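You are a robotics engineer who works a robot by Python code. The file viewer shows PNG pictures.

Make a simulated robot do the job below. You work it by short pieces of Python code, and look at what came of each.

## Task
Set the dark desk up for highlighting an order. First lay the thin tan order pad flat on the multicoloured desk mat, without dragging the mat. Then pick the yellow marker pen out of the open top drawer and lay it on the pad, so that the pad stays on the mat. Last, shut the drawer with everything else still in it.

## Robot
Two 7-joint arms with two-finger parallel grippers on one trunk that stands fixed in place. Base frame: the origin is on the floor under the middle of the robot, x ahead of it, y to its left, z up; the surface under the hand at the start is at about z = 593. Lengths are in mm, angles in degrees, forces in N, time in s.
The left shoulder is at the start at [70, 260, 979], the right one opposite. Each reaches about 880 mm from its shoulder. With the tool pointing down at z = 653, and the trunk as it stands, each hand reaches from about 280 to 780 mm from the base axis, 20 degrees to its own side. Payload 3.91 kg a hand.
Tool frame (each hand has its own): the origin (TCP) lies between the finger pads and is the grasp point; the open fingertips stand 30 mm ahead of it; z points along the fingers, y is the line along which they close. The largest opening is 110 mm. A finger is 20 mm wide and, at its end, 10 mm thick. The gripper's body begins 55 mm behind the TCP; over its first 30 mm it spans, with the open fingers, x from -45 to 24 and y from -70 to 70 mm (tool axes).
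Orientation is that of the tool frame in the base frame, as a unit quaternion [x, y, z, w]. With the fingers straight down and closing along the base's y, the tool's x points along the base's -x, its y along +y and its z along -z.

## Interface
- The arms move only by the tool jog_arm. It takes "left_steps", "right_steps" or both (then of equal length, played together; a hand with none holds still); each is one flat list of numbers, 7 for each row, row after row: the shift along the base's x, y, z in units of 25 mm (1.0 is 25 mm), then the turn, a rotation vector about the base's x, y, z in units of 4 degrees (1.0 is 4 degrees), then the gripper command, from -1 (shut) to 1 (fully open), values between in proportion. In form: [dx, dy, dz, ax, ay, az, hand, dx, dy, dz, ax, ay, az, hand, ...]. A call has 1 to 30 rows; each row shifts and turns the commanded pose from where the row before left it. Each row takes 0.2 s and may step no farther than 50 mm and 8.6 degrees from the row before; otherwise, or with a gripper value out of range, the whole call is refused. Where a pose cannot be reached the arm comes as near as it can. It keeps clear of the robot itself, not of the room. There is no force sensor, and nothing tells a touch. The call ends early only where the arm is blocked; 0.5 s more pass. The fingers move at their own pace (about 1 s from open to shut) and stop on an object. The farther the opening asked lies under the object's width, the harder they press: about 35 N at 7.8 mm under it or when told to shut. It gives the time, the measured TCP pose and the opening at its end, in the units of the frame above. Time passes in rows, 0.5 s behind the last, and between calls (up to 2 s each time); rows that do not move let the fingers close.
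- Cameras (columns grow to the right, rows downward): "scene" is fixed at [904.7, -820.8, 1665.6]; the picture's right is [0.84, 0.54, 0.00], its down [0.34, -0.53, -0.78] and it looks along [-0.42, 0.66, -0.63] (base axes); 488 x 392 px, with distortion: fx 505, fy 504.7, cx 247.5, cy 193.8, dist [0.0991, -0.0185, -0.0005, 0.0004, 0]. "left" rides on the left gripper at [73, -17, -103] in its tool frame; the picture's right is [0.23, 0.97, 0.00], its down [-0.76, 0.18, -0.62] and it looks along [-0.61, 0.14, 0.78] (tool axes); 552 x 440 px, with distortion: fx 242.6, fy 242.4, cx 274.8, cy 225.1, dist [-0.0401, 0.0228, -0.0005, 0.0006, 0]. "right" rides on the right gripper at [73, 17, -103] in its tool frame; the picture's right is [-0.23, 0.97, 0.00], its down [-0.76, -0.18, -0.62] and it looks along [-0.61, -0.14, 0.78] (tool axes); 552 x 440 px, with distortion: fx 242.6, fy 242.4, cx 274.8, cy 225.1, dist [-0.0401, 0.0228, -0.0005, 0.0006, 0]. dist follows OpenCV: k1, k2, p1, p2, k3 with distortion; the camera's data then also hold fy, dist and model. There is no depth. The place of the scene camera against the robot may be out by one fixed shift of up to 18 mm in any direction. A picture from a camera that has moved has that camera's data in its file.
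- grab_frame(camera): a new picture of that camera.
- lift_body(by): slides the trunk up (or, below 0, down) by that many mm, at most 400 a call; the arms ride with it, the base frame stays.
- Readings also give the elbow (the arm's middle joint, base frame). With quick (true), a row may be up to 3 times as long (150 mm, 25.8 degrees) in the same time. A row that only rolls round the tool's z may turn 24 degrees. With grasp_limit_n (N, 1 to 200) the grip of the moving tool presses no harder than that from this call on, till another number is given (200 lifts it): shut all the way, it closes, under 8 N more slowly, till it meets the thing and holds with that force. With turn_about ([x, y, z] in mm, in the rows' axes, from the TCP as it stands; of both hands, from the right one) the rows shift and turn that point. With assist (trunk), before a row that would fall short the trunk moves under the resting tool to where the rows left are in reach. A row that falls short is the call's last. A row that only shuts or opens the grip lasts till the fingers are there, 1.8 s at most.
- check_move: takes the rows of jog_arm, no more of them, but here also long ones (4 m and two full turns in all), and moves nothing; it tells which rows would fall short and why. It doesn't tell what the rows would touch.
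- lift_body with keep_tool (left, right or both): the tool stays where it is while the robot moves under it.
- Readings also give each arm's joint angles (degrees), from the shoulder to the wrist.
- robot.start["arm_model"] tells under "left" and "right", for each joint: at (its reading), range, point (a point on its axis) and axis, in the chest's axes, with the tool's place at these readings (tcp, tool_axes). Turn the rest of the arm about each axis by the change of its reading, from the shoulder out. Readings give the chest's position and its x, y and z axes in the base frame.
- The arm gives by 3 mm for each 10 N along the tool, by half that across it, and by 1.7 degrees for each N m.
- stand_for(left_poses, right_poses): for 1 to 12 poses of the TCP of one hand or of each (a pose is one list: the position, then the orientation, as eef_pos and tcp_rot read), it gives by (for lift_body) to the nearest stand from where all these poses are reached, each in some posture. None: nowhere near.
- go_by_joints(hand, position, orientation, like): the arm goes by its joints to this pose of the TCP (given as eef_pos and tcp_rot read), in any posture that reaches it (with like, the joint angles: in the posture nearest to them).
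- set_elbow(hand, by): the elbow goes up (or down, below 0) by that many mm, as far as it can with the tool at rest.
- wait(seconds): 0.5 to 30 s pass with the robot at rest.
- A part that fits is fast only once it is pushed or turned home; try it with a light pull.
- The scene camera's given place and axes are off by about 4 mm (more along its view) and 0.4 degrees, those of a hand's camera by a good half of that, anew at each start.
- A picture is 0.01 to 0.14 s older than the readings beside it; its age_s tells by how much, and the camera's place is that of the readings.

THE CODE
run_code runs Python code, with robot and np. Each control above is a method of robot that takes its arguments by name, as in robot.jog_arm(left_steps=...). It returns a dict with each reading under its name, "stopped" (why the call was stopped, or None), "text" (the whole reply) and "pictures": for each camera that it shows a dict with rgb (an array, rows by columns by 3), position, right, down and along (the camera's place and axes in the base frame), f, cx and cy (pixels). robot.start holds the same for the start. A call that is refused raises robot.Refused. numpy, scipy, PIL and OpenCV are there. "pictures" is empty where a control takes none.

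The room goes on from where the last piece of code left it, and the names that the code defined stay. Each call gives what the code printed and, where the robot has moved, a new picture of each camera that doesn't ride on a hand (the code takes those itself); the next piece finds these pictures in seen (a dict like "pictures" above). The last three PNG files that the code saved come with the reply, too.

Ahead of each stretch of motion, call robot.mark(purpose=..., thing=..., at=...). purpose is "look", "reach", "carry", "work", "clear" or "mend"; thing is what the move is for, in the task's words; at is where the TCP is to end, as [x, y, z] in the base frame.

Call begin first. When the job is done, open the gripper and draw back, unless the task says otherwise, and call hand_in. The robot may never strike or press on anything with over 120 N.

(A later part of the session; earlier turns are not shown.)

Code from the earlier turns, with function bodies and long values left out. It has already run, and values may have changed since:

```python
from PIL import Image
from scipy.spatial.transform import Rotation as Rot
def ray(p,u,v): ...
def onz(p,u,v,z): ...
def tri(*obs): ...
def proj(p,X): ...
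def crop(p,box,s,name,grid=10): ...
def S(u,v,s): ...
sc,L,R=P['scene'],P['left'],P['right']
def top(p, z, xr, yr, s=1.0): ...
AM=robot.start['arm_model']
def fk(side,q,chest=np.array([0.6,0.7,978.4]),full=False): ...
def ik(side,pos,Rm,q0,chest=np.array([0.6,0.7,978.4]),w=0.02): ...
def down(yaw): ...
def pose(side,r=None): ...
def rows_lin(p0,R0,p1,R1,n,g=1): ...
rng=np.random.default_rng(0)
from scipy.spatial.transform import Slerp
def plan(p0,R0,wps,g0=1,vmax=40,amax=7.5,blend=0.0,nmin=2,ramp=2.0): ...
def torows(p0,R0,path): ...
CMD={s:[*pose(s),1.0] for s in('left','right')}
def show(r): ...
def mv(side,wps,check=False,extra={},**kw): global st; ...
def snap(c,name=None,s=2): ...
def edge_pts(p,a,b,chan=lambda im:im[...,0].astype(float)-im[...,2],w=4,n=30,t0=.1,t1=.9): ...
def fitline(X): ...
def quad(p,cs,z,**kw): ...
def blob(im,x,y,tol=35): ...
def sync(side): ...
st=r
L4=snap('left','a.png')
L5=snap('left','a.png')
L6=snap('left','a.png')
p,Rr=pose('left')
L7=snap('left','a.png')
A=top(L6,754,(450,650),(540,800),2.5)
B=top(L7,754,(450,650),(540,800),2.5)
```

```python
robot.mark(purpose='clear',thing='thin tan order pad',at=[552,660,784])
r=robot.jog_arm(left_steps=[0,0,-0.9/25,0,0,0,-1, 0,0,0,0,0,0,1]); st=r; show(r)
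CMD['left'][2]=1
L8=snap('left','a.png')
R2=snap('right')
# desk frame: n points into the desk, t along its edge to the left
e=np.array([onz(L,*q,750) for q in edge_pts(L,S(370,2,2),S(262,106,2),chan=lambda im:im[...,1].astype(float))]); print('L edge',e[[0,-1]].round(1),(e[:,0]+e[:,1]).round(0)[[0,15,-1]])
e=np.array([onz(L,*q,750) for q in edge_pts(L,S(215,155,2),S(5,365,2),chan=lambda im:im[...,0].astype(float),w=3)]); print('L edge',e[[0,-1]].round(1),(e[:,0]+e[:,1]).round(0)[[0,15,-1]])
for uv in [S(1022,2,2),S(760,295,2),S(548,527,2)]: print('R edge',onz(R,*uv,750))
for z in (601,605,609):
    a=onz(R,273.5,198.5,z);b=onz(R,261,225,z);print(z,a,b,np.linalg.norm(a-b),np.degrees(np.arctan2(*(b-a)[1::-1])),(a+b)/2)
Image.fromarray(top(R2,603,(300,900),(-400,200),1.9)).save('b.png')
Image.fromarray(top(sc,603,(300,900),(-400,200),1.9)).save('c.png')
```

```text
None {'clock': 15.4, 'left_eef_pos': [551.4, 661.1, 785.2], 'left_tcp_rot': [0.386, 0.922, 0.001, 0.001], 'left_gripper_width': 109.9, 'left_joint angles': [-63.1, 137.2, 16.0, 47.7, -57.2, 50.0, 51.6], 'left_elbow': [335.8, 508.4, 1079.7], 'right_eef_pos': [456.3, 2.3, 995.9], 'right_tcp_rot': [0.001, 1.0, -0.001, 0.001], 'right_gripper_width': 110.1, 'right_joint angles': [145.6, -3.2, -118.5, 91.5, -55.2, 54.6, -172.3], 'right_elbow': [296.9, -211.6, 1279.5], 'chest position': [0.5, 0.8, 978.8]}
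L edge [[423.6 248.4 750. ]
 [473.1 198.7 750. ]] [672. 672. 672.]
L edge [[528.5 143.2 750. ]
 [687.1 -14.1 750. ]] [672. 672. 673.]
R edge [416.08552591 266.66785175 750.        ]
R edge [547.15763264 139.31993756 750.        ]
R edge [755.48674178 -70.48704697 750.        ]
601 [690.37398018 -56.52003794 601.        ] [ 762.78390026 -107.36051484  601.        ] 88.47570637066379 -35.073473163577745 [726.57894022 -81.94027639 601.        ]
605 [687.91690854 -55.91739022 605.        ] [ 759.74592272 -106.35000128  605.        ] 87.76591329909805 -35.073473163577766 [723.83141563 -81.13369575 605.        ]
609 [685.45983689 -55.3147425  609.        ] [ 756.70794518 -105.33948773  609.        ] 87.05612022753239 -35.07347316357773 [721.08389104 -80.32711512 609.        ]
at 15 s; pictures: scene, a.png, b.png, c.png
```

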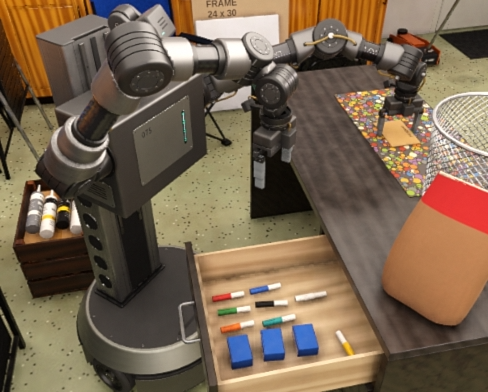

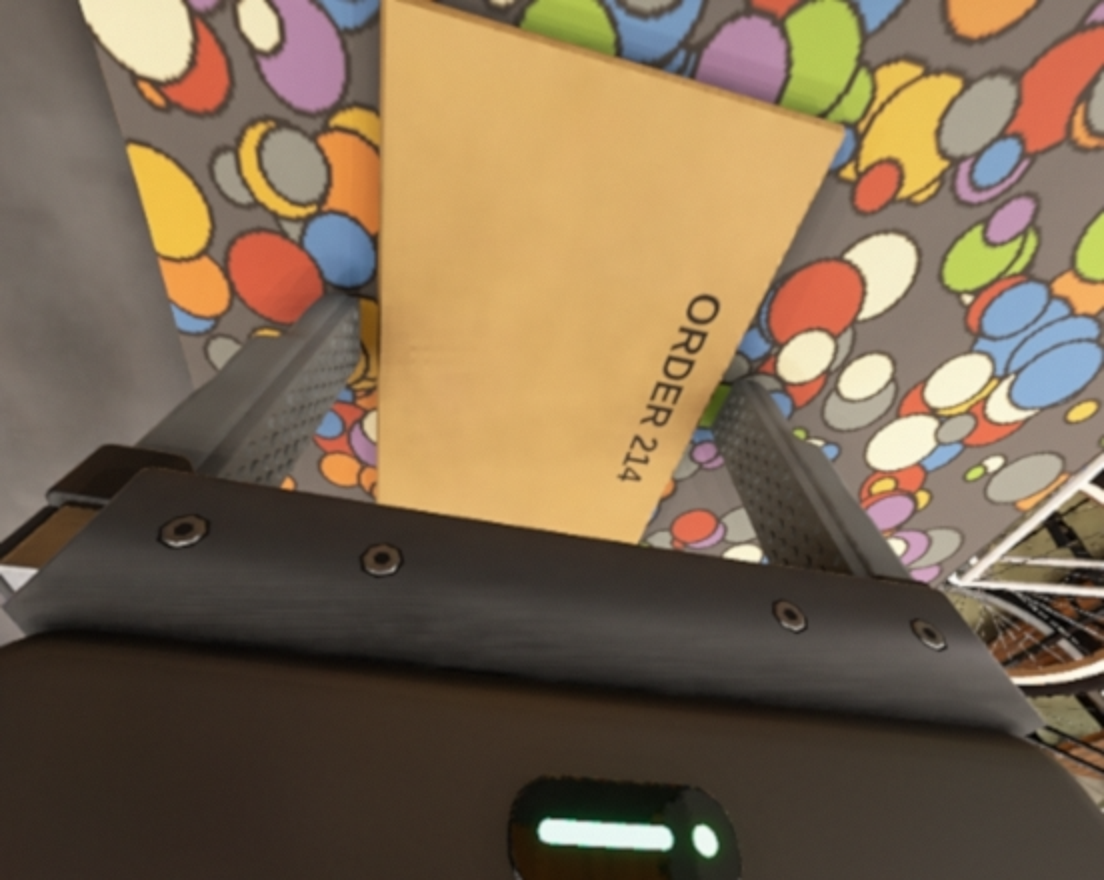

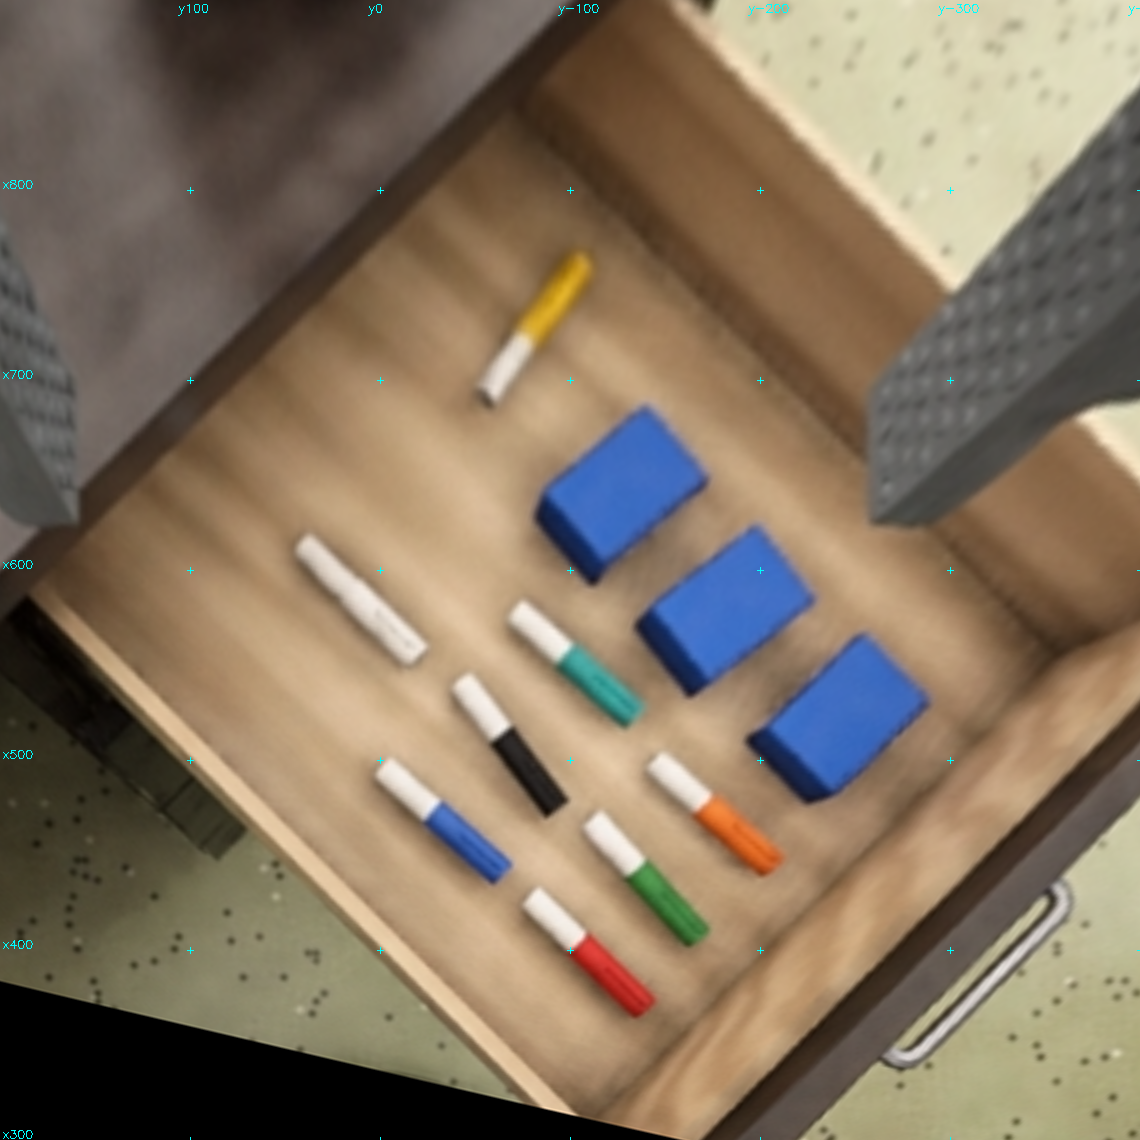

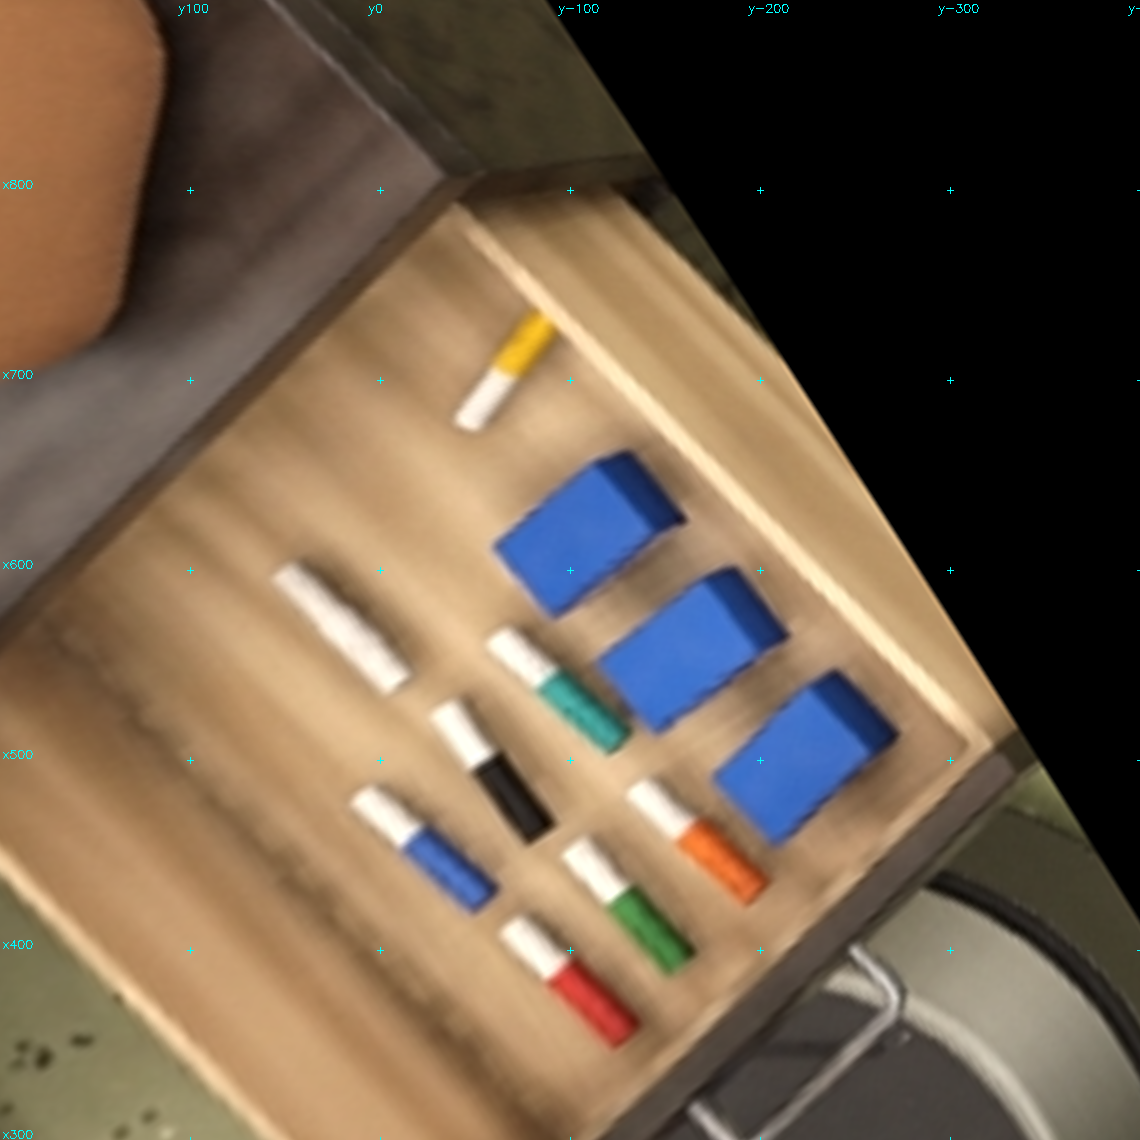

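```python
p,Rr=pose('left')
def intool(pic,p,Rr,u,v,ax,val):
    o,d=ray(pic,u,v); o=Rr.inv().apply(o-p); d=Rr.inv().apply(d); return (o+d*(val-o[ax])/d[ax]).round(1)
for uv in [(5,608),(1043,727),(150,470),(945,590),(183,531),(928,634),(20,635),(1030,738),(48,497),(100,447)]:
    print(uv,intool(L8,p,Rr,*S(*uv,2),0,24),intool(L8,p,Rr,*S(*uv,2),2,-55))
for uv in [(179.8,148.8),(172,147),(166,146),(160,147.5),(152,154),(145,167),(127,168)]:
    print(uv,intool(L8,p,Rr,*uv,0,11.7))
from PIL import ImageDraw
def overlay(pic,box,s,segs,name):
    crop(pic,box,s,name,grid=0); im=Image.open(name); d=ImageDraw.Draw(im)
    for a,b,c in segs:
        q=(proj(pic,[a,b])-box[:2]+.5)*s; d.line(q.ravel().tolist(),fill=c)
    im.save(name)
pr,Rq=pose('right')
segs=[]
for z in (30,0,-55,-85,-115,-145,-190):
    w=70 if z<0 else 55
    c=[pr+Rq.apply([x,y,z]) for x,y in [(24,w),(24,-w),(-45,-w),(-45,w)]] if z<0 else [pr+Rq.apply([x,y,z]) for x,y in [(10,w),(10,-w),(-10,-w),(-10,w)]]
    segs+=[(c[i],c[(i+1)%4],'cyan' if z!=-85 else 'red') for i in range(4)]
overlay(sc,(225,25,325,200),6,segs,'a.png')
crop(sc,(225,25,325,200),6,'b.png',grid=0)
Image.fromarray(np.hstack([np.array(Image.open('a.png')),np.array(Image.open('b.png'))])).save('a.png')
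crop(seen['scene'],(350,20,450,160),7,'b.png')
```

```text
(5, 608) [ 24.  -55.8 -77.6] [-20.2 -91.8 -55. ]
(1043, 727) [ 24.   56.5 -77.1] [-18.4 121.1 -55. ]
(150, 470) [ 24.  -55.5 -58.7] [ 20.  -58.8 -55. ]
(945, 590) [ 24.   57.6 -57.3] [ 21.6  61.4 -55. ]
(183, 531) [ 24.  -47.3 -66.7] [  8.1 -57.4 -55. ]
(928, 634) [ 24.   48.4 -66. ] [  9.5  68.1 -55. ]
(20, 635) [ 24.  -52.9 -79.8] [-29.5 -93.3 -55. ]
(1030, 738) [ 24.   53.2 -78.6] [-24.3 123.6 -55. ]
(48, 497) [ 24.  -62.  -64.9] [ 11.3 -73.9 -55. ]
(100, 447) [ 24.  -62.7 -56.2] [ 22.7 -63.9 -55. ]
(179.8, 148.8) [ 11.7 -56.7  26.8]
(172, 147) [ 11.7 -60.9  27. ]
(166, 146) [ 11.7 -64.   26.7]
(160, 147.5) [ 11.7 -66.   23.3]
(152, 154) [ 11.7 -66.6  14.2]
(145, 167) [ 11.7 -64.3   0.3]
(127, 168) [ 11.7 -70.4  -3.6]
at 15 s; pictures: a.png, b.png
```

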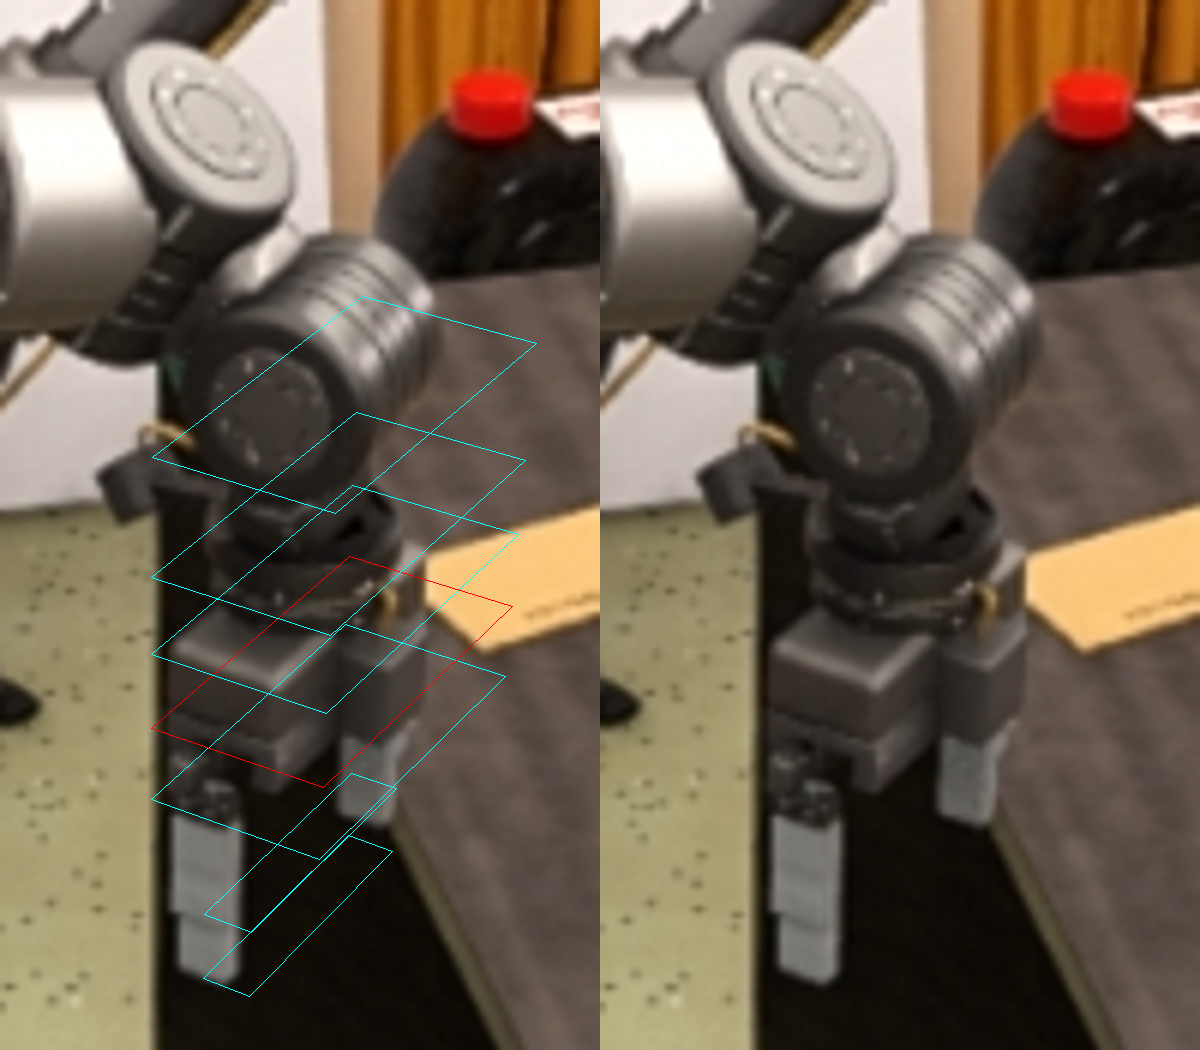

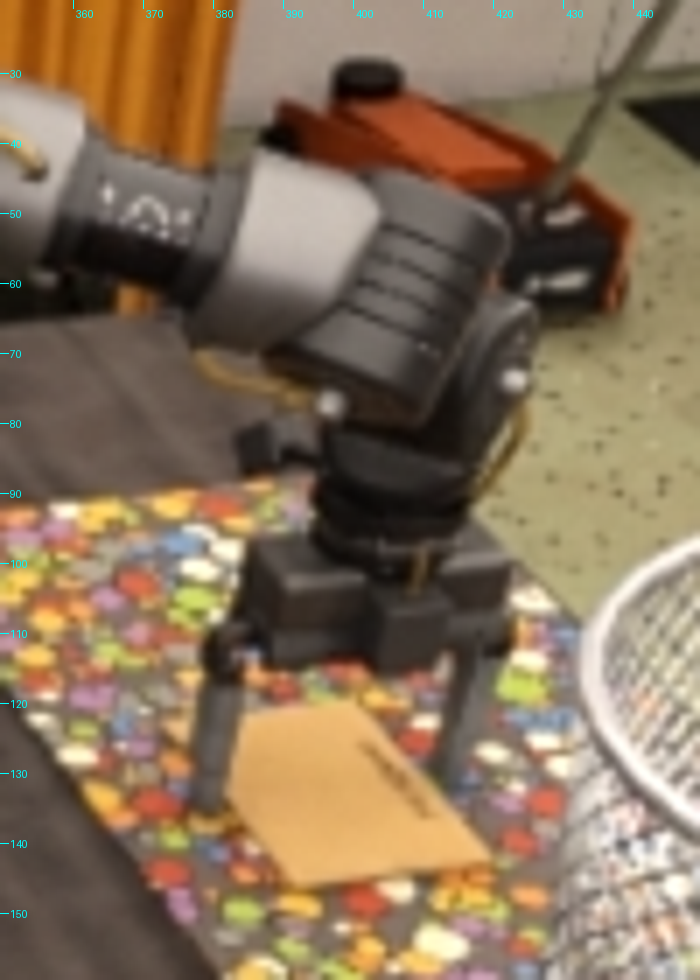

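```python
def lean(yaw,al,be):
    # yaw as down(); al: lean about the marker's axis (wrist away from +y tool); be: wrist toward the camera side
    return down(yaw)*Rot.from_euler('x',-al,degrees=True)*Rot.from_euler('y',-be,degrees=True)
Rg=lean(-35,15,30); print(Rg.as_matrix().round(2))
def boxpts(x,y,z,n=7):
    return np.array(np.meshgrid(np.linspace(*x,n),np.linspace(*y,n),np.linspace(*z,n))).reshape(3,-1).T
th=np.linspace(0,2*np.pi,24)
fl=np.array([[40*np.cos(t),40*np.sin(t),z] for t in th for z in np.linspace(-160,-105,6)])
wr=np.array([[62*np.cos(t),62*np.sin(t),z] for t in th for z in np.linspace(-235,-150,8)])
HAND={'body':np.vstack([boxpts((-24,24),(-58,58),(-108,-55)),boxpts((-45,-24),(-22,22),(-108,-55))]),'fl':fl,'wr':wr,'cam':boxpts((55,95),(-35,0),(-130,-95),3)}
EDGE=672/2**.5
def slab(X):
    dn=EDGE-(X[:,0]+X[:,1])/2**.5; dz=np.maximum(X[:,2]-750,722-X[:,2])
    return np.where((dn<0)&(dz<0),np.maximum(dn,dz),np.hypot(np.maximum(dn,0),np.maximum(dz,0)))
M=np.array([724,-81,602.])
for be in (20,25,30,35,40):
  for al in (8,12,15,18,21):
    Rg=lean(-35,al,be); tcp=M-Rg.apply([0,0,25]); 
    print(be,al,{k:round(slab(tcp+Rg.apply(v)).min()) for k,v in HAND.items()},'camz',round((tcp+Rg.apply(HAND['cam']))[:,2].min()),'reach',round(np.linalg.norm(tcp+Rg.apply([0,0,-190])-[70,260,979])))
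```

```text
[[-0.64  0.55  0.54]
 [ 0.6   0.79 -0.1 ]
 [-0.48  0.26 -0.84]]
20 8 {'body': -12, 'fl': 6, 'wr': 13, 'cam': 54} camz 677 reach 685
20 12 {'body': -6, 'fl': 15, 'wr': 20, 'cam': 61} camz 673 reach 684
20 15 {'body': -2, 'fl': 21, 'wr': 28, 'cam': 67} camz 670 reach 684
20 18 {'body': 2, 'fl': 28, 'wr': 34, 'cam': 72} camz 668 reach 684
20 21 {'body': 7, 'fl': 35, 'wr': 41, 'cam': 77} camz 664 reach 685
25 8 {'body': -11, 'fl': 7, 'wr': 6, 'cam': 57} camz 665 reach 670
25 12 {'body': -5, 'fl': 16, 'wr': 16, 'cam': 64} camz 662 reach 669
25 15 {'body': -1, 'fl': 22, 'wr': 23, 'cam': 69} camz 659 reach 669
25 18 {'body': 3, 'fl': 28, 'wr': 30, 'cam': 74} camz 656 reach 669
25 21 {'body': 9, 'fl': 35, 'wr': 38, 'cam': 79} camz 654 reach 670
30 8 {'body': -11, 'fl': 8, 'wr': 4, 'cam': 59} camz 653 reach 657
30 12 {'body': -4, 'fl': 16, 'wr': 11, 'cam': 66} camz 650 reach 656
30 15 {'body': 0, 'fl': 22, 'wr': 19, 'cam': 71} camz 647 reach 656
30 18 {'body': 5, 'fl': 29, 'wr': 26, 'cam': 76} camz 645 reach 656
30 21 {'body': 10, 'fl': 35, 'wr': 34, 'cam': 81} camz 642 reach 657
35 8 {'body': -9, 'fl': 11, 'wr': -1, 'cam': 62} camz 641 reach 645
35 12 {'body': -3, 'fl': 18, 'wr': 9, 'cam': 69} camz 638 reach 644
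35 15 {'body': 1, 'fl': 23, 'wr': 17, 'cam': 74} camz 635 reach 644
35 18 {'body': 7, 'fl': 29, 'wr': 24, 'cam': 78} camz 633 reach 644
35 21 {'body': 11, 'fl': 35, 'wr': 32, 'cam': 83} camz 630 reach 645
40 8 {'body': -4, 'fl': 13, 'wr': -2, 'cam': 68} camz 628 reach 635
40 12 {'body': 0, 'fl': 20, 'wr': 8, 'cam': 73} camz 625 reach 634
40 15 {'body': 4, 'fl': 25, 'wr': 15, 'cam': 77} camz 623 reach 634
40 18 {'body': 8, 'fl': 30, 'wr': 23, 'cam': 81} camz 621 reach 634
40 21 {'body': 13, 'fl': 36, 'wr': 30, 'cam': 86} camz 618 reach 635
at 15 s; pictures: none, as the robot has not moved
```

```python
Rg=lean(-28,13,32); tcp=M-Rg.apply([0,0,25])
print({k:round(slab(tcp+Rg.apply(v)).min()) for k,v in HAND.items()},tcp)
hov=tcp-Rg.apply([0,0,230]); print(hov)
rg=np.array(AM['left']['range'])
def sols(side,pos,Rq,n=60,chest=np.array([0.6,0.7,978.4])):
    rg=np.array(AM[side]['range']);out=[]
    for i in range(n):
        q,e=ik(side,pos,Rq.as_matrix(),rng.uniform(rg[:,0],rg[:,1]),chest,w=0.001)
        if e<1: out.append(q)
    return sorted(out,key=lambda q:q[0])
for q in sols('left',tcp,Rg): print(q.round(0),fk('left',q,full=True)[2][3].round(0))
p0,R0=pose('left')
rows=rows_lin(p0,R0,p0+[0,0,80],R0,2)+rows_lin(p0+[0,0,80],R0,hov,Rg,20)+rows_lin(hov,Rg,tcp,Rg,6)
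print(robot.check_move(left_steps=rows)['text'])
```

```text
{'body': 2, 'fl': 27, 'wr': 25, 'cam': 82} [710.06370734 -78.99143202 622.65781696]
[581.84981486 -60.51260663 812.70973299]
[ 48. -23. -30.  45.  20. -66. -13.] [343.  98. 769.]
[ 48. -23. -30.  45.  20. -66. -13.] [343.  98. 769.]
[ 48. -23. -30.  45.  20. -66. -13.] [343.  98. 769.]
[ 48. -23. -30.  45.  20. -66. -13.] [343.  98. 769.]
[ 51. -17. -39.  47.  -5. -68.  17.] [364. 133. 774.]
[ 53. -15. -42.  46. -15. -67.  28.] [373. 142. 783.]
[ 55. -14. -44.  46. -19. -66.  33.] [378. 145. 788.]
[ 55. -14. -44.  46. -20. -66.  34.] [379. 146. 789.]
[ 57. -14. -47.  44. -26. -64.  42.] [386. 149. 799.]
[ 59. -13. -51.  42. -31. -61.  49.] [393. 151. 810.]
[ 62. -13. -56.  40. -37. -57.  58.] [400. 151. 825.]
[ 67. -13. -66.  36. -44. -49.  72.] [409. 145. 850.]
[ 69. -14. -69.  35. -45. -46.  75.] [410. 143. 857.]
[ 69. -14. -70.  35. -45. -46.  76.] [411. 143. 858.]
[ 70. -14. -72.  35. -46. -45.  78.] [411. 141. 862.]
[ 78. -17. -99.  32. -50. -23. 102.] [414. 118. 900.]
[  79.  -18. -104.   32.  -50.  -20.  106.] [413. 115. 905.]
[  81.  -19. -110.   32.  -49.  -15.  111.] [413. 111. 911.]
[  85.  -22. -130.   36.  -44.   -3.  128.] [411.  99. 930.]
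[  85.  -22. -131.   36.  -44.   -3.  129.] [411.  99. 931.]
[  87.  -23. -138.   38.  -41.    1.  136.] [409.  94. 939.]
[  87.  -23. -138.   38.  -41.    1.  136.] [409.  94. 939.]
left hand would fall short: row 15, 16, 17, 18, 19, 20, 21, 22, 23, 24, 25, 26, 27, 28 (row 15: joint 1, 2 at its end (1 is at the shoulder); short by 18.0 mm and 1.0 degrees; another posture of the arm reaches the last pose; with assist the robot looks for a place from which the rows are in reach)
at 15 s; pictures: scene
```

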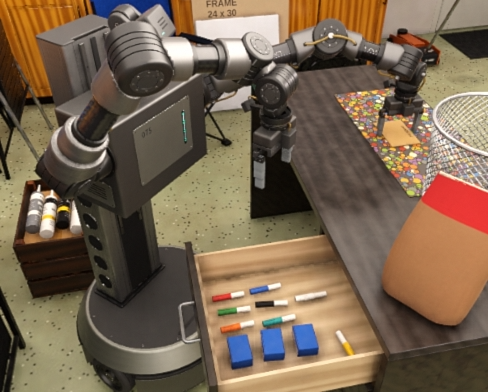

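```python
qn=np.array(st['left_joint angles'])
def track(side,q,poses,chest=np.array([0.6,0.7,978.4])):
    out=[]
    for P_,R_ in poses:
        q,e=ik(side,np.array(P_,float),R_.as_matrix(),q,chest,w=0.05); out.append((q,e))
    return out
def interp(p0,R0,p1,R1,n):
    sl=Slerp([0,1],Rot.concatenate([R0,R1])); return [(np.array(p0)+(np.array(p1)-p0)*t,sl(t)) for t in np.linspace(0,1,n+1)[1:]]
def jsim(qa,qb,verbose=True):
    pa=fk('left',qa)[0];pb=fk('left',qb)[0];dev=0;zmin=1e9;Ln=0;pp=pa
    for t in np.linspace(0,1,11):
        p,Rm,pts=fk('left',qa+(qb-qa)*t,full=True)
        u=np.clip((p-pa)@(pb-pa)/max((pb-pa)@(pb-pa),1),0,1);dev=max(dev,np.linalg.norm(p-pa-u*(pb-pa)));zmin=min(zmin,p[2]);Ln+=np.linalg.norm(p-pp);pp=p
        if verbose: print(p.round(0),Rm[:,2].round(2),pts[3].round(0))
    return round(dev),round(zmin),round(Ln)
for start in ([520,650,880],[420,620,900],[340,580,900]):
    qa=track('left',qn,interp(p0,R0,start,R0,8))[-1][0]; print('start',start,qa.round(0))
    for end,Re in ((hov,Rg),([500,100,900],Rg),([450,300,900],lean(-35,5,15)),([400,450,900],down(-40))):
        ss=sols('left',np.array(end,float),Re,25); ss=[q for q in ss if q[1]<90]
        if not ss: continue
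        best=min(ss,key=lambda q:jsim(qa,q,False)[0]); print('  ',np.round(end),best.round(0),jsim(qa,best,False))
```

```text
start [520, 650, 880] [-47. 138.  11.  56. -67.  51.  47.]
   [582. -61. 813.] [ 117.  -10. -116.   91.  -61.   -8.  160.] (353, 528, 1381)
   [500 100 900] [ 129.   16. -106.  127.  -71.   -7.  169.] (256, 654, 1073)
   [450 300 900] [125.  51. -97. 130. -84.  16. 134.] (218, 745, 777)
   [400 450 900] [ 157.   55. -147.  119.  -78.   31.   99.] (260, 716, 852)
start [420, 620, 900] [-21. 125.  11.  86. -78.  33.  55.]
   [582. -61. 813.] [ 114.   -8. -112.   91.  -65.  -10.  158.] (259, 613, 1033)
   [500 100 900] [ 126.   17. -103.  127.  -75.   -7.  168.] (184, 717, 782)
   [450 300 900] [125.  51. -97. 130. -84.  16. 134.] (134, 774, 535)
   [400 450 900] [ 154.   58. -139.  118.  -84.   29.   98.] (158, 755, 537)
start [340, 580, 900] [  1. 119.   3. 109. -84.  29.  65.]
   [582. -61. 813.] [ 112.   -8. -109.   90.  -68.  -12.  157.] (195, 681, 858)
   [500 100 900] [120.  18. -95. 127. -83.  -8. 168.] (146, 755, 642)
   [450 300 900] [125.  51. -97. 130. -84.  16. 134.] (105, 796, 419)
   [400 450 900] [ 154.   58. -139.  118.  -84.   29.   98.] (127, 777, 399)
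at 15 s; pictures: none, as the robot has not moved
```

```python
from scipy.optimize import minimize
import time
AX={s:[np.array(a)/np.linalg.norm(a) for a in AM[s]['axis']] for s in AM}
def fkb(side,Q,chest=np.array([0.6,0.7,978.4])):
    m=AM[side];Q=np.atleast_2d(Q);n=len(Q);Rm=np.tile(np.eye(3),(n,1,1));t=np.zeros((n,3));pts=[]
    for i in range(7):
        p=np.array(m['point'][i]);pts.append(Rm@p+t+chest);a=AX[side][i]
        K=np.array([[0,-a[2],a[1]],[a[2],0,-a[0]],[-a[1],a[0],0]]);an=np.radians(Q[:,i]-m['at'][i])[:,None,None]
        Ri=np.eye(3)+np.sin(an)*K+(1-np.cos(an))*(K@K)
        t=t+np.einsum('nij,nj->ni',Rm,p-Ri@p);Rm=Rm@Ri
    return Rm@np.array(m['tcp'])+t+chest,Rm@np.array(m['tool_axes']).T,np.stack(pts,1)
ts=np.linspace(0,1,15)[:,None]
def cost(qb,qa,info=False):
    p,Rm,pts=fkb('left',qa+(qb-qa)*ts);pa,pb=p[0],p[-1]
    u=np.clip((p-pa)@(pb-pa)/((pb-pa)@(pb-pa)+1),0,1);dev=np.linalg.norm(p-pa-u[:,None]*(pb-pa),axis=1).max()
    sink=min(pa[2],pb[2])-p[:,2].min();Ln=np.linalg.norm(np.diff(p,axis=0),axis=1).sum()
    rot=Rot.from_matrix(Rm);ang=np.degrees((rot[1:]*rot[:-1].inv()).magnitude().sum()+(rot[-1]*Rg.inv()).magnitude())
    tot=np.linalg.norm(pa-p0)+Ln+np.linalg.norm(pb-hov)
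    c=tot+1.5*ang+10*max(0,sink-25)+5*max(0,dev-140)+10*max(0,880-p[:,2].min())+10*max(0,880-pts[:,3,2].min())+5*max(0,p[:,0].max()-620)+5*max(0,340-p[:,0].min())
    if info: print('tot',round(tot),'ang',round(ang),'sink',round(sink),'dev',round(dev),'zmin',p[:,2].min().round(),'end',pb.round(),Rm[-1][:,2].round(2),qb.round())
    return c
bd=[(a+6,b-6) for a,b in rg];bd[1]=(-15,65)
t0=time.time()
for start in ([520,650,900],[500,620,1000],[470,560,1000],[440,600,1000],[420,560,950],[420,580,1050]):
    qa=track('left',qn,interp(p0,R0,start,R0,8))[-1][0]; print('start',start,qa.round(0))
    s=min([minimize(cost,x0,args=(qa,),bounds=bd,method='Powell',options=dict(maxfev=2500,xtol=.3)) for x0 in([125,51,-97,120,-70,16,134],[110,40,-110,70,-60,10,110])],key=lambda s:s.fun)
    print(round(s.fun),end=' ');cost(s.x,qa,True)
print(time.time()-t0)
```

```text
start [520, 650, 900] [-46. 140.   8.  54. -68.  54.  45.]
1291 tot 1062 ang 135 sink 23 dev 104 zmin 877.0 end [407. 264. 990.] [ 0.29 -0.8  -0.53] [ 67.  65. -13. 132. -76.  31. 126.]
start [500, 620, 1000] [-39. 147.   4.  49. -84.  62.  32.]
1629 tot 1303 ang 166 sink 33 dev 127 zmin 967.0 end [ 386.  281. 1126.] [ 0.17 -0.91 -0.37] [ 86.  64. -19. 117. -73.  47. 126.]
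start [470, 560, 1000] [-26. 142.  15.  75. -82.  49.  52.]
1377 tot 1158 ang 135 sink 27 dev 89 zmin 973.0 end [ 370.  259. 1071.] [ 0.28 -0.82 -0.5 ] [ 84.  65. -16. 131. -76.  39. 137.]
start [440, 600, 1000] [-22. 139.   9.  74. -83.  49.  45.]
1428 tot 1032 ang 264 sink 16 dev 20 zmin 984.0 end [ 388.  423. 1044.] [-0.57 -0.8   0.18] [ 46.  64. -19.  91.  -7. 107. 121.]
start [420, 560, 950] [-17. 130.  17.  93. -82.  37.  63.]
1216 tot 1049 ang 111 sink 25 dev 53 zmin 925.0 end [ 385.  248. 1023.] [ 0.35 -0.7  -0.63] [ 92.  65. -31. 137. -77.  31. 136.]
start [420, 580, 1050] [-17. 146.   2.  75. -84.  56.  43.]
1708 tot 1376 ang 206 sink 27 dev 81 zmin 1023.0 end [ 401.  324. 1218.] [-0.09 -0.99 -0.12] [101.  65. -39.  93. -60.  69. 118.]
10.28615403175354
at 15 s; pictures: none, as the robot has not moved
```

```python
def metrics(qa,qb):
    p,Rm,pts=fkb('left',qa+(qb-qa)*ts);pa,pb=p[0],p[-1]
    u=np.clip((p-pa)@(pb-pa)/((pb-pa)@(pb-pa)+1),0,1);dev=np.linalg.norm(p-pa-u[:,None]*(pb-pa),axis=1).max()
    sink=min(pa[2],pb[2])-p[:,2].min();Ln=np.linalg.norm(np.diff(p,axis=0),axis=1).sum()
    over=(p[:,0]+p[:,1]>600); zd=p[over,2].min() if over.any() else 2000
    rot=Rot.from_matrix(Rm);ang=np.degrees((rot[1:]*rot[:-1].inv()).magnitude().sum())
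    return dict(tot=round(np.linalg.norm(pa-p0)+Ln+np.linalg.norm(pb-hov)),dev=round(dev),sink=round(sink),zdesk=round(zd),elb=round(pts[:,3,2].min()),xmin=round(p[:,0].min()),ang=round(ang))
ends=[]
for e in (hov,[520,0,860],[480,100,880],[450,200,900],[430,280,900],[430,200,850]):
    ss=[q for q in sols('left',np.array(e,float),Rg,30) if q[1]<85]; ends+=[(e,q) for q in ss]
res=[]
for x in (260,320,380,440):
  for y in (480,560,640):
    for z in (880,950,1020):
        qa,e=track('left',qn,interp(p0,R0,[x,y,z],R0,6))[-1]
        if e>3: continue
        for e,qb in ends:
            m=metrics(qa,qb); res.append((m['tot']+m['ang']+10*max(0,m['sink']-40)+10*max(0,m['dev']-180)+10*max(0,850-m['zdesk']),(x,y,z),np.round(e),qa.round(),qb.round(),m))
res.sort(key=lambda r:r[0]);seen_=set()
for r_ in res:
    k=(r_[1],tuple(r_[2]))
    if k in seen_: continue
    seen_.add(k);print(*r_)
    if len(seen_)>14:break
```

```text
1476 (260, 480, 950) [520   0 860] [ 19. 124.   7. 135. -84.  42.  88.] [ 128.   -2. -114.  113.  -62.   -7.  172.] {'tot': 1118, 'dev': 114, 'sink': 36, 'zdesk': 824, 'elb': 938, 'xmin': 260, 'ang': 98}
1510 (260, 480, 1020) [520   0 860] [ 19. 136.   7. 125. -84.  52.  77.] [ 128.   -2. -115.  113.  -61.   -7.  172.] {'tot': 1226, 'dev': 159, 'sink': 28, 'zdesk': 832, 'elb': 948, 'xmin': 260, 'ang': 104}
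1549 (260, 480, 1020) [450 200 900] [ 19. 136.   7. 125. -84.  52.  77.] [ 138.   31. -114.  144.  -66.   -8.  168.] {'tot': 1233, 'dev': 133, 'sink': 57, 'zdesk': 843, 'elb': 983, 'xmin': 256, 'ang': 76}
1620 (260, 480, 950) [450 200 900] [ 19. 124.   7. 135. -84.  42.  88.] [ 138.   31. -114.  144.  -66.   -8.  168.] {'tot': 1129, 'dev': 97, 'sink': 66, 'zdesk': 834, 'elb': 976, 'xmin': 260, 'ang': 71}
1746 (320, 480, 1020) [450 200 900] [  6. 135.  14. 116. -84.  49.  77.] [ 138.   31. -114.  144.  -66.   -8.  168.] {'tot': 1222, 'dev': 147, 'sink': 67, 'zdesk': 833, 'elb': 976, 'xmin': 300, 'ang': 84}
1827 (320, 480, 950) [450 200 900] [  3. 124.  18. 125. -84.  39.  87.] [ 138.   31. -114.  144.  -66.   -8.  168.] {'tot': 1106, 'dev': 108, 'sink': 77, 'zdesk': 823, 'elb': 963, 'xmin': 312, 'ang': 81}
1830 (320, 480, 1020) [520   0 860] [  6. 135.  14. 116. -84.  49.  77.] [ 128.   -2. -114.  113.  -62.   -7.  172.] {'tot': 1217, 'dev': 175, 'sink': 50, 'zdesk': 810, 'elb': 930, 'xmin': 315, 'ang': 113}
1846 (260, 480, 950) [582. -61. 813.] [ 19. 124.   7. 135. -84.  42.  88.] [ 119.  -10. -118.   92.  -58.   -7.  161.] {'tot': 1115, 'dev': 130, 'sink': 26, 'zdesk': 788, 'elb': 913, 'xmin': 260, 'ang': 111}
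1865 (260, 480, 880) [450 200 900] [ 19. 115.   3. 141. -84.  32.  94.] [ 138.   31. -114.  144.  -66.   -8.  168.] {'tot': 1078, 'dev': 80, 'sink': 71, 'zdesk': 809, 'elb': 965, 'xmin': 260, 'ang': 67}
1888 (320, 480, 950) [520   0 860] [  3. 124.  18. 125. -84.  39.  87.] [ 128.   -2. -115.  113.  -61.   -7.  172.] {'tot': 1097, 'dev': 132, 'sink': 59, 'zdesk': 801, 'elb': 913, 'xmin': 320, 'ang': 111}
1893 (260, 480, 880) [520   0 860] [ 19. 115.   3. 141. -84.  32.  94.] [ 128.   -2. -114.  113.  -62.   -7.  172.] {'tot': 1060, 'dev': 88, 'sink': 62, 'zdesk': 798, 'elb': 922, 'xmin': 260, 'ang': 93}
1965 (260, 480, 880) [582. -61. 813.] [ 19. 115.   3. 141. -84.  32.  94.] [ 119.  -10. -118.   92.  -58.   -7.  161.] {'tot': 1051, 'dev': 98, 'sink': 42, 'zdesk': 771, 'elb': 899, 'xmin': 260, 'ang': 104}
1979 (260, 480, 1020) [582. -61. 813.] [ 19. 136.   7. 125. -84.  52.  77.] [ 119.  -10. -118.   92.  -58.   -7.  161.] {'tot': 1233, 'dev': 181, 'sink': 25, 'zdesk': 788, 'elb': 924, 'xmin': 260, 'ang': 116}
2043 (320, 480, 880) [450 200 900] [ -2. 116.  17. 131. -82.  28.  92.] [ 138.   31. -114.  144.  -66.   -8.  168.] {'tot': 1043, 'dev': 90, 'sink': 81, 'zdesk': 799, 'elb': 949, 'xmin': 316, 'ang': 80}
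2046 (380, 480, 1020) [450 200 900] [ -7. 137.  20. 106. -84.  47.  74.] [ 138.   31. -114.  144.  -66.   -8.  168.] {'tot': 1252, 'dev': 168, 'sink': 80, 'zdesk': 820, 'elb': 968, 'xmin': 329, 'ang': 94}
at 15 s; pictures: none, as the robot has not moved
```

```python
# correct the scene camera with known points
known=[([281.0,687.3,756],(324.2,108.2)),([367.9,639.8,756],(341.3,121.0)),([295.6,509,756],(305.2,133.2))]
for X,uv in known: print(proj(sc,X)[0]-uv)
print(proj(sc,[697,360,754])[0]-S(1226,590,3))
crop(sc,(170,230,230,392),7,'a.png');crop(R2,(70,0,170,220),5,'b.png')
```

```text
[1.78841987 3.07048895]
[1.60166802 2.74387825]
[1.48261394 1.80029743]
[1.87419945 3.67639359]
at 15 s; pictures: a.png, b.png
```

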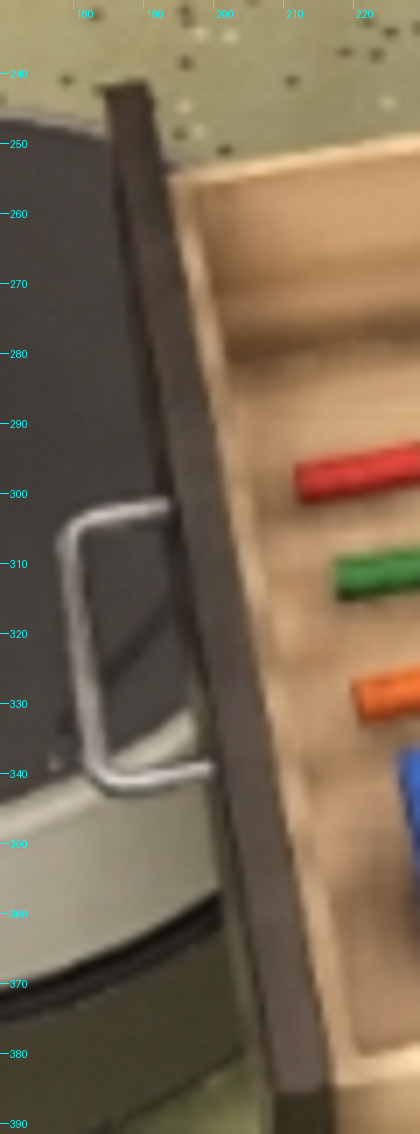

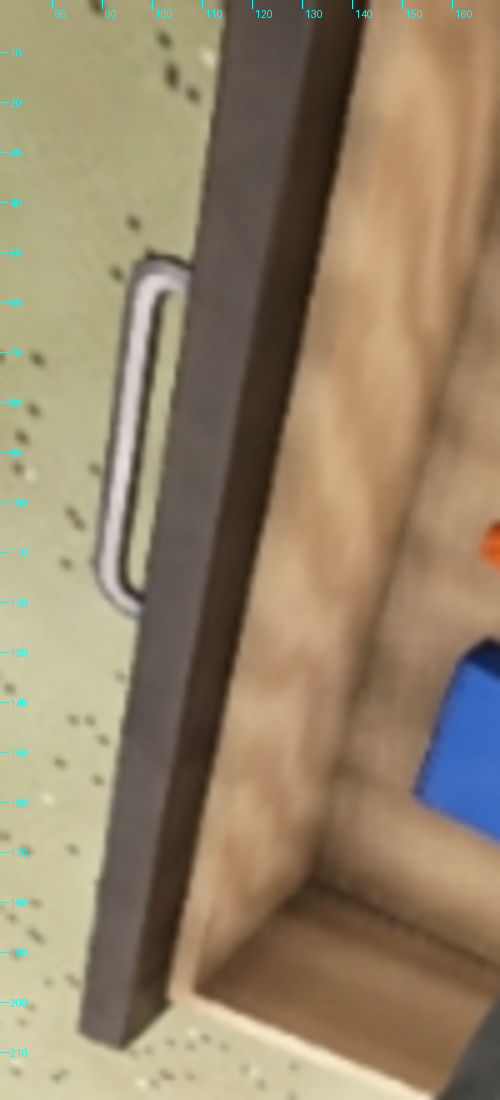

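```python
scc=dict(sc); scc['position']=sc['position']+np.array(sc['right'])*5.5+np.array(sc['down'])*9.5
for X,uv in known: print(proj(scc,X)[0]-uv)
def nt(X): X=np.array(X); return np.round([(X[0]+X[1])/2**.5,(X[1]-X[0])/2**.5,X[2]],1)
def xyz(n,t,z): return np.array([(n-t)/2**.5,(n+t)/2**.5,z])
for nm,a,b in [('handle L',(179.8,304.5),(99.5,54.5)),('handle R',(183.7,340),(92,117.5)),('front outer R',(208.5,385.5),(85,207)),('front inner R',(217,385),(94,209.5)),('side wall top R',(220,380),(108,198)),('yellow white end',S(1014,995,3),(273.5,198.5)),('red end',S(639,895,3),S(366,101,2))]:
    X,e=tri((scc,*a),(R2,*b)); print(nm,X,e,nt(X))
print('front outer L',nt(onz(scc,184.5,242,725)),'desk corner',nt(onz(scc,389,354,750)),EDGE)
def push_R(tilt,roll=0,az=45): return Rot.from_euler('z',az,degrees=True)*Rot.from_euler('y',-tilt,degrees=True)*down(roll)
qr=np.array(st['right_joint angles']);pr,Rr0=pose('right')
for tilt in (40,55):
  for roll in (0,-45,-90,-180):
    Rp=push_R(tilt,roll); a=xyz(20,-460,690); b=xyz(420,-460,670)
    tr=track('right',qr,interp(pr,Rr0,a,Rp,12)+interp(a,Rp,b,Rp,6))
    rows=rows_lin(pr,Rr0,a+[0,0,150],Rp,20)+rows_lin(a+[0,0,150],Rp,a,Rp,3)+rows_lin(a,Rp,b,Rp,6)
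    print(tilt,roll,Rp.apply([0,0,1]).round(2),tr[11][0].round(),tr[-1][0].round(),round(max(e for q,e in tr),1),robot.check_move(right_steps=rows)['text'][:200])
```

```text
[0.26300655 0.4192807 ]
[ 0.01388954 -0.00601688]
[-0.15302024 -1.03328791]
handle L [ 346.6 -237.7  671.4] [1.2, 1.2] [  77.  -413.2  671.4]
handle R [ 418.  -310.7  669.8] [2.7, 2.7] [  75.9 -515.3  669.8]
front outer R [ 550.8 -394.5  722.5] [2.0, 2.0] [ 110.5 -668.4  722.5]
front inner R [ 562.2 -383.8  719.5] [0.7, 0.7] [ 126.1 -668.9  719.5]
side wall top R [ 553.9 -360.9  697.8] [1.7, 1.7] [ 136.5 -646.9  697.8]
yellow white end [687.8 -55.3 606.1] [0.6, 0.6] [ 447.2 -525.5  606.1]
red end [ 368.4 -136.5  606.5] [0.5, 0.5] [ 164.  -357.   606.5]
front outer L [ 110.6 -254.   725. ] desk corner [ 477.3 -694.   750. ] 475.1757569573599
40 0 [ 0.45  0.45 -0.77] [  78.   33. -147.  144.  -84. -110. -172.] [ 112.  -17. -147.  106.  -39.  -40. -172.] 120.4 right hand would fall short: row 8, 9, 10, 11, 12, 13, 14, 15, 16, 17, 18, 19, 20, 21, 22, 23, 24, 25, 26, 27, 28, 29 (row 8: joint 3, 7 at its end (1 is at the shoulder); short by 18.0 mm and 3.0 deg
40 -45 [ 0.45  0.45 -0.77] [  89.   56. -103.  144.  -71.  -30. -172.] [ 109.    1. -147.   95.  -11.  -16. -172.] 103.4 right hand would fall short: row 13, 14, 15, 16, 17, 18, 19, 20, 21, 22, 23, 24, 25, 26, 27, 28, 29 (row 13: joint 3, 4 at its end (1 is at the shoulder); short by 18.0 mm and 2.0 degrees; another pos
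40 -90 [ 0.45  0.45 -0.77] [  11.   72.  -14.  144.  -67.  -16. -172.] [  73.   22.  -83.   91.  -49.  -27. -172.] 29.1 right hand would fall short: row 13, 14, 15, 16, 17, 18, 19, 20, 21, 22, 23, 24, 25 (row 13: joint 3, 4 at its end (1 is at the shoulder); short by 8.0 mm and 1.0 degrees; another posture of the arm r
40 -180 [ 0.45  0.45 -0.77] [ 115.   86. -147.  144.  -24.  -21. -101.] [  98.   15. -126.   94.  -21.  -17.  -60.] 16.1 right hand would fall short: row 15, 16, 17, 18, 19, 20, 21, 22, 23, 24, 25 (row 15: joint 3, 4 at its end (1 is at the shoulder); short by 20.0 mm and 7.0 degrees; another posture of the arm reaches 
55 0 [ 0.58  0.58 -0.57] [  79.   34. -147.  144.  -84. -115. -170.] [ 107.  -15. -147.  107.  -42.  -58. -172.] 115.2 right hand would fall short: row 10, 11, 12, 13, 14, 15, 16, 17, 18, 19, 20, 21, 22, 23, 24, 25, 26, 27, 28, 29 (row 10: joint 4, 5, 7 at its end (1 is at the shoulder); short by 12.0 mm and 2.0 degre
55 -45 [ 0.58  0.58 -0.57] [  80.   56.  -99.  144.  -70.  -45. -172.] [ 107.    2. -147.  100.   -6.  -33. -172.] 137.5 right hand would fall short: row 11, 12, 13, 14, 15, 16, 17, 18, 19, 20, 21, 22, 23, 24, 25, 26, 27, 28, 29 (row 11: joint 3, 4 at its end (1 is at the shoulder); short by 8.0 mm and 1.0 degrees; anot
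55 -90 [ 0.58  0.58 -0.57] [  -1.   55.   13.  144.  -81.  -10. -172.] [  97.   16. -139.   98.    7.  -27. -158.] 61.8 right hand would fall short: row 12, 13, 14, 15, 16, 17, 18, 19, 20, 21, 22, 23, 24, 25, 26, 27, 28, 29 (row 12: joint 4 at its end (1 is at the shoulder); short by 16.0 mm and 3.0 degrees; another po
55 -180 [ 0.58  0.58 -0.57] [ 101.   94. -147.  142.   -1.  -15. -123.] [  90.   22. -126.   98.   -2.  -27.  -76.] 8.8 right hand would fall short: row 14, 15, 16, 17, 18, 19, 20, 21, 22, 23, 24, 25 (row 14: joint 4 at its end (1 is at the shoulder); short by 16.0 mm and 7.0 degrees; another posture of the arm reaches
at 15 s; pictures: scene
```

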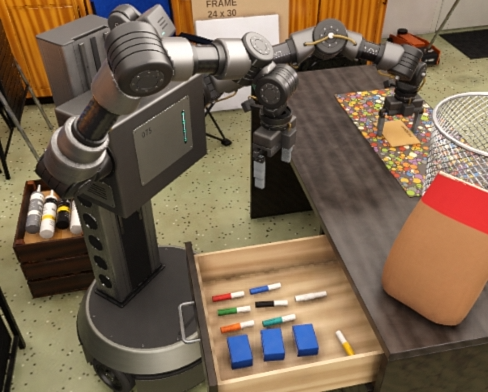

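```python
def tiltR(az,tilt,yaw):
    ax=np.array([np.sin(np.radians(az)),-np.cos(np.radians(az)),0]); return Rot.from_rotvec(ax*np.radians(tilt))*down(yaw)
good=[]
for az in (70,90,105):
 for tilt in (25,40):
  for yaw in (-20,-45,-70,-100):
    Rp=tiltR(az,tilt,yaw); z=Rp.apply([0,0,1]); Re=tiltR(min(az,70),45,yaw)
    a=xyz(70,-470,790)-30*z; a2=xyz(100,-465,703)-30*z; b=xyz(480,-465,703)-30*Re.apply([0,0,1])
    rows=rows_lin(pr,Rr0,a,Rp,16)+rows_lin(a,Rp,a2,Rp,3)+rows_lin(a2,Rp,b,Re,8)
    tx=robot.check_move(right_steps=rows)['text']
    tr=track('right',qr,interp(pr,Rr0,a,Rp,8)+interp(a,Rp,a2,Rp,1)+interp(a2,Rp,b,Re,4))
    print(az,tilt,yaw,tr[8][0].round(),tr[-1][0].round(),round(max(e for q,e in tr),1),tx[:21], tx[tx.find('('):][:60] if 'short' in tx else '')
```

```text
70 25 -20 [  66.   60.  -56.  140.  -84.   -2. -172.] [ 102.   13. -133.   79.   -5.   14. -168.] 10.1 right hand would fall (row 16: joint 7 at its end (1 is at the shoulder); short by
70 25 -45 [ 119.   59. -133.  137.  -43.   -3. -155.] [  95.   17. -117.   78.  -20.   13. -153.] 0.0 every row is in reach 
70 25 -70 [ 118.   60. -131.  137.  -44.   -3. -129.] [  95.   17. -116.   78.  -21.   13. -129.] 0.0 every row is in reach 
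70 25 -100 [ 116.   60. -129.  137.  -45.   -3.  -99.] [  94.   18. -115.   78.  -22.   12. -100.] 0.0 every row is in reach 
70 40 -20 [  43.   60.  -29.  144.  -84.   -4. -172.] [ 103.   12. -138.   79.   -1.   14. -165.] 39.3 right hand would fall (row 14: joint 7 at its end (1 is at the shoulder); short by
70 40 -45 [ 114.   72. -133.  135.  -31.    0. -170.] [  96.   17. -118.   78.  -19.   13. -153.] 0.0 every row is in reach 
70 40 -70 [ 112.   73. -132.  135.  -32.    0. -145.] [  95.   17. -117.   78.  -20.   13. -128.] 0.0 every row is in reach 
70 40 -100 [ 111.   73. -129.  135.  -33.    0. -115.] [  95.   18. -116.   78.  -21.   12.  -99.] 0.0 every row is in reach 
90 25 -20 [  70.   58.  -61.  134.  -84.    6. -172.] [ 102.   13. -132.   79.   -6.   14. -169.] 19.1 right hand would fall (row 16: joint 7 at its end (1 is at the shoulder); short by
90 25 -45 [ 118.   57. -133.  130.  -43.    9. -155.] [  96.   17. -117.   78.  -20.   13. -153.] 0.0 every row is in reach 
90 25 -70 [ 117.   58. -131.  130.  -44.    9. -130.] [  95.   17. -116.   78.  -21.   13. -129.] 0.0 every row is in reach 
90 25 -100 [ 116.   58. -129.  130.  -46.    9. -101.] [  94.   18. -115.   78.  -22.   12. -100.] 0.0 every row is in reach 
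90 40 -20 [  50.   60.  -36.  135.  -84.    8. -172.] [ 104.   11. -138.   79.   -0.   14. -165.] 48.8 right hand would fall (row 13: joint 7 at its end (1 is at the shoulder); short by
90 40 -45 [ 113.   67. -132.  126.  -34.   18. -166.] [  96.   17. -118.   78.  -19.   13. -153.] 0.0 every row is in reach 
90 40 -70 [ 112.   67. -130.  126.  -35.   18. -141.] [  95.   17. -117.   78.  -21.   13. -129.] 0.0 every row is in reach 
90 40 -100 [ 110.   68. -127.  126.  -37.   18. -112.] [  94.   18. -115.   78.  -22.   12. -100.] 0.0 every row is in reach 
105 25 -20 [ 126.   45. -147.  128.  -33.   15. -172.] [ 102.   13. -132.   79.   -6.   14. -169.] 18.7 right hand would fall (row 15: joint 3, 7 at its end (1 is at the shoulder); short
105 25 -45 [ 118.   53. -133.  126.  -44.   17. -155.] [  96.   17. -118.   78.  -20.   13. -153.] 0.0 every row is in reach 
105 25 -70 [ 117.   54. -131.  126.  -46.   17. -130.] [  95.   17. -116.   78.  -21.   13. -129.] 0.0 every row is in reach 
105 25 -100 [ 115.   55. -128.  126.  -48.   17. -100.] [  94.   18. -114.   78.  -22.   12. -100.] 0.0 every row is in reach 
105 40 -20 [ 123.   52. -147.  123.  -26.   25. -172.] [ 103.   12. -136.   79.   -2.   14. -166.] 42.5 right hand would fall (row 13: joint 3, 7 at its end (1 is at the shoulder); short
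105 40 -45 [ 112.   61. -132.  119.  -38.   29. -164.] [  96.   17. -117.   78.  -20.   13. -153.] 0.0 every row is in reach 
105 40 -70 [ 111.   61. -130.  119.  -39.   29. -139.] [  95.   17. -116.   78.  -21.   12. -129.] 0.0 every row is in reach 
105 40 -100 [ 109.   62. -126.  119.  -41.   29. -109.] [  94.   18. -114.   78.  -23.   12. -101.] 0.0 every row is in reach
at 15 s; pictures: scene
```

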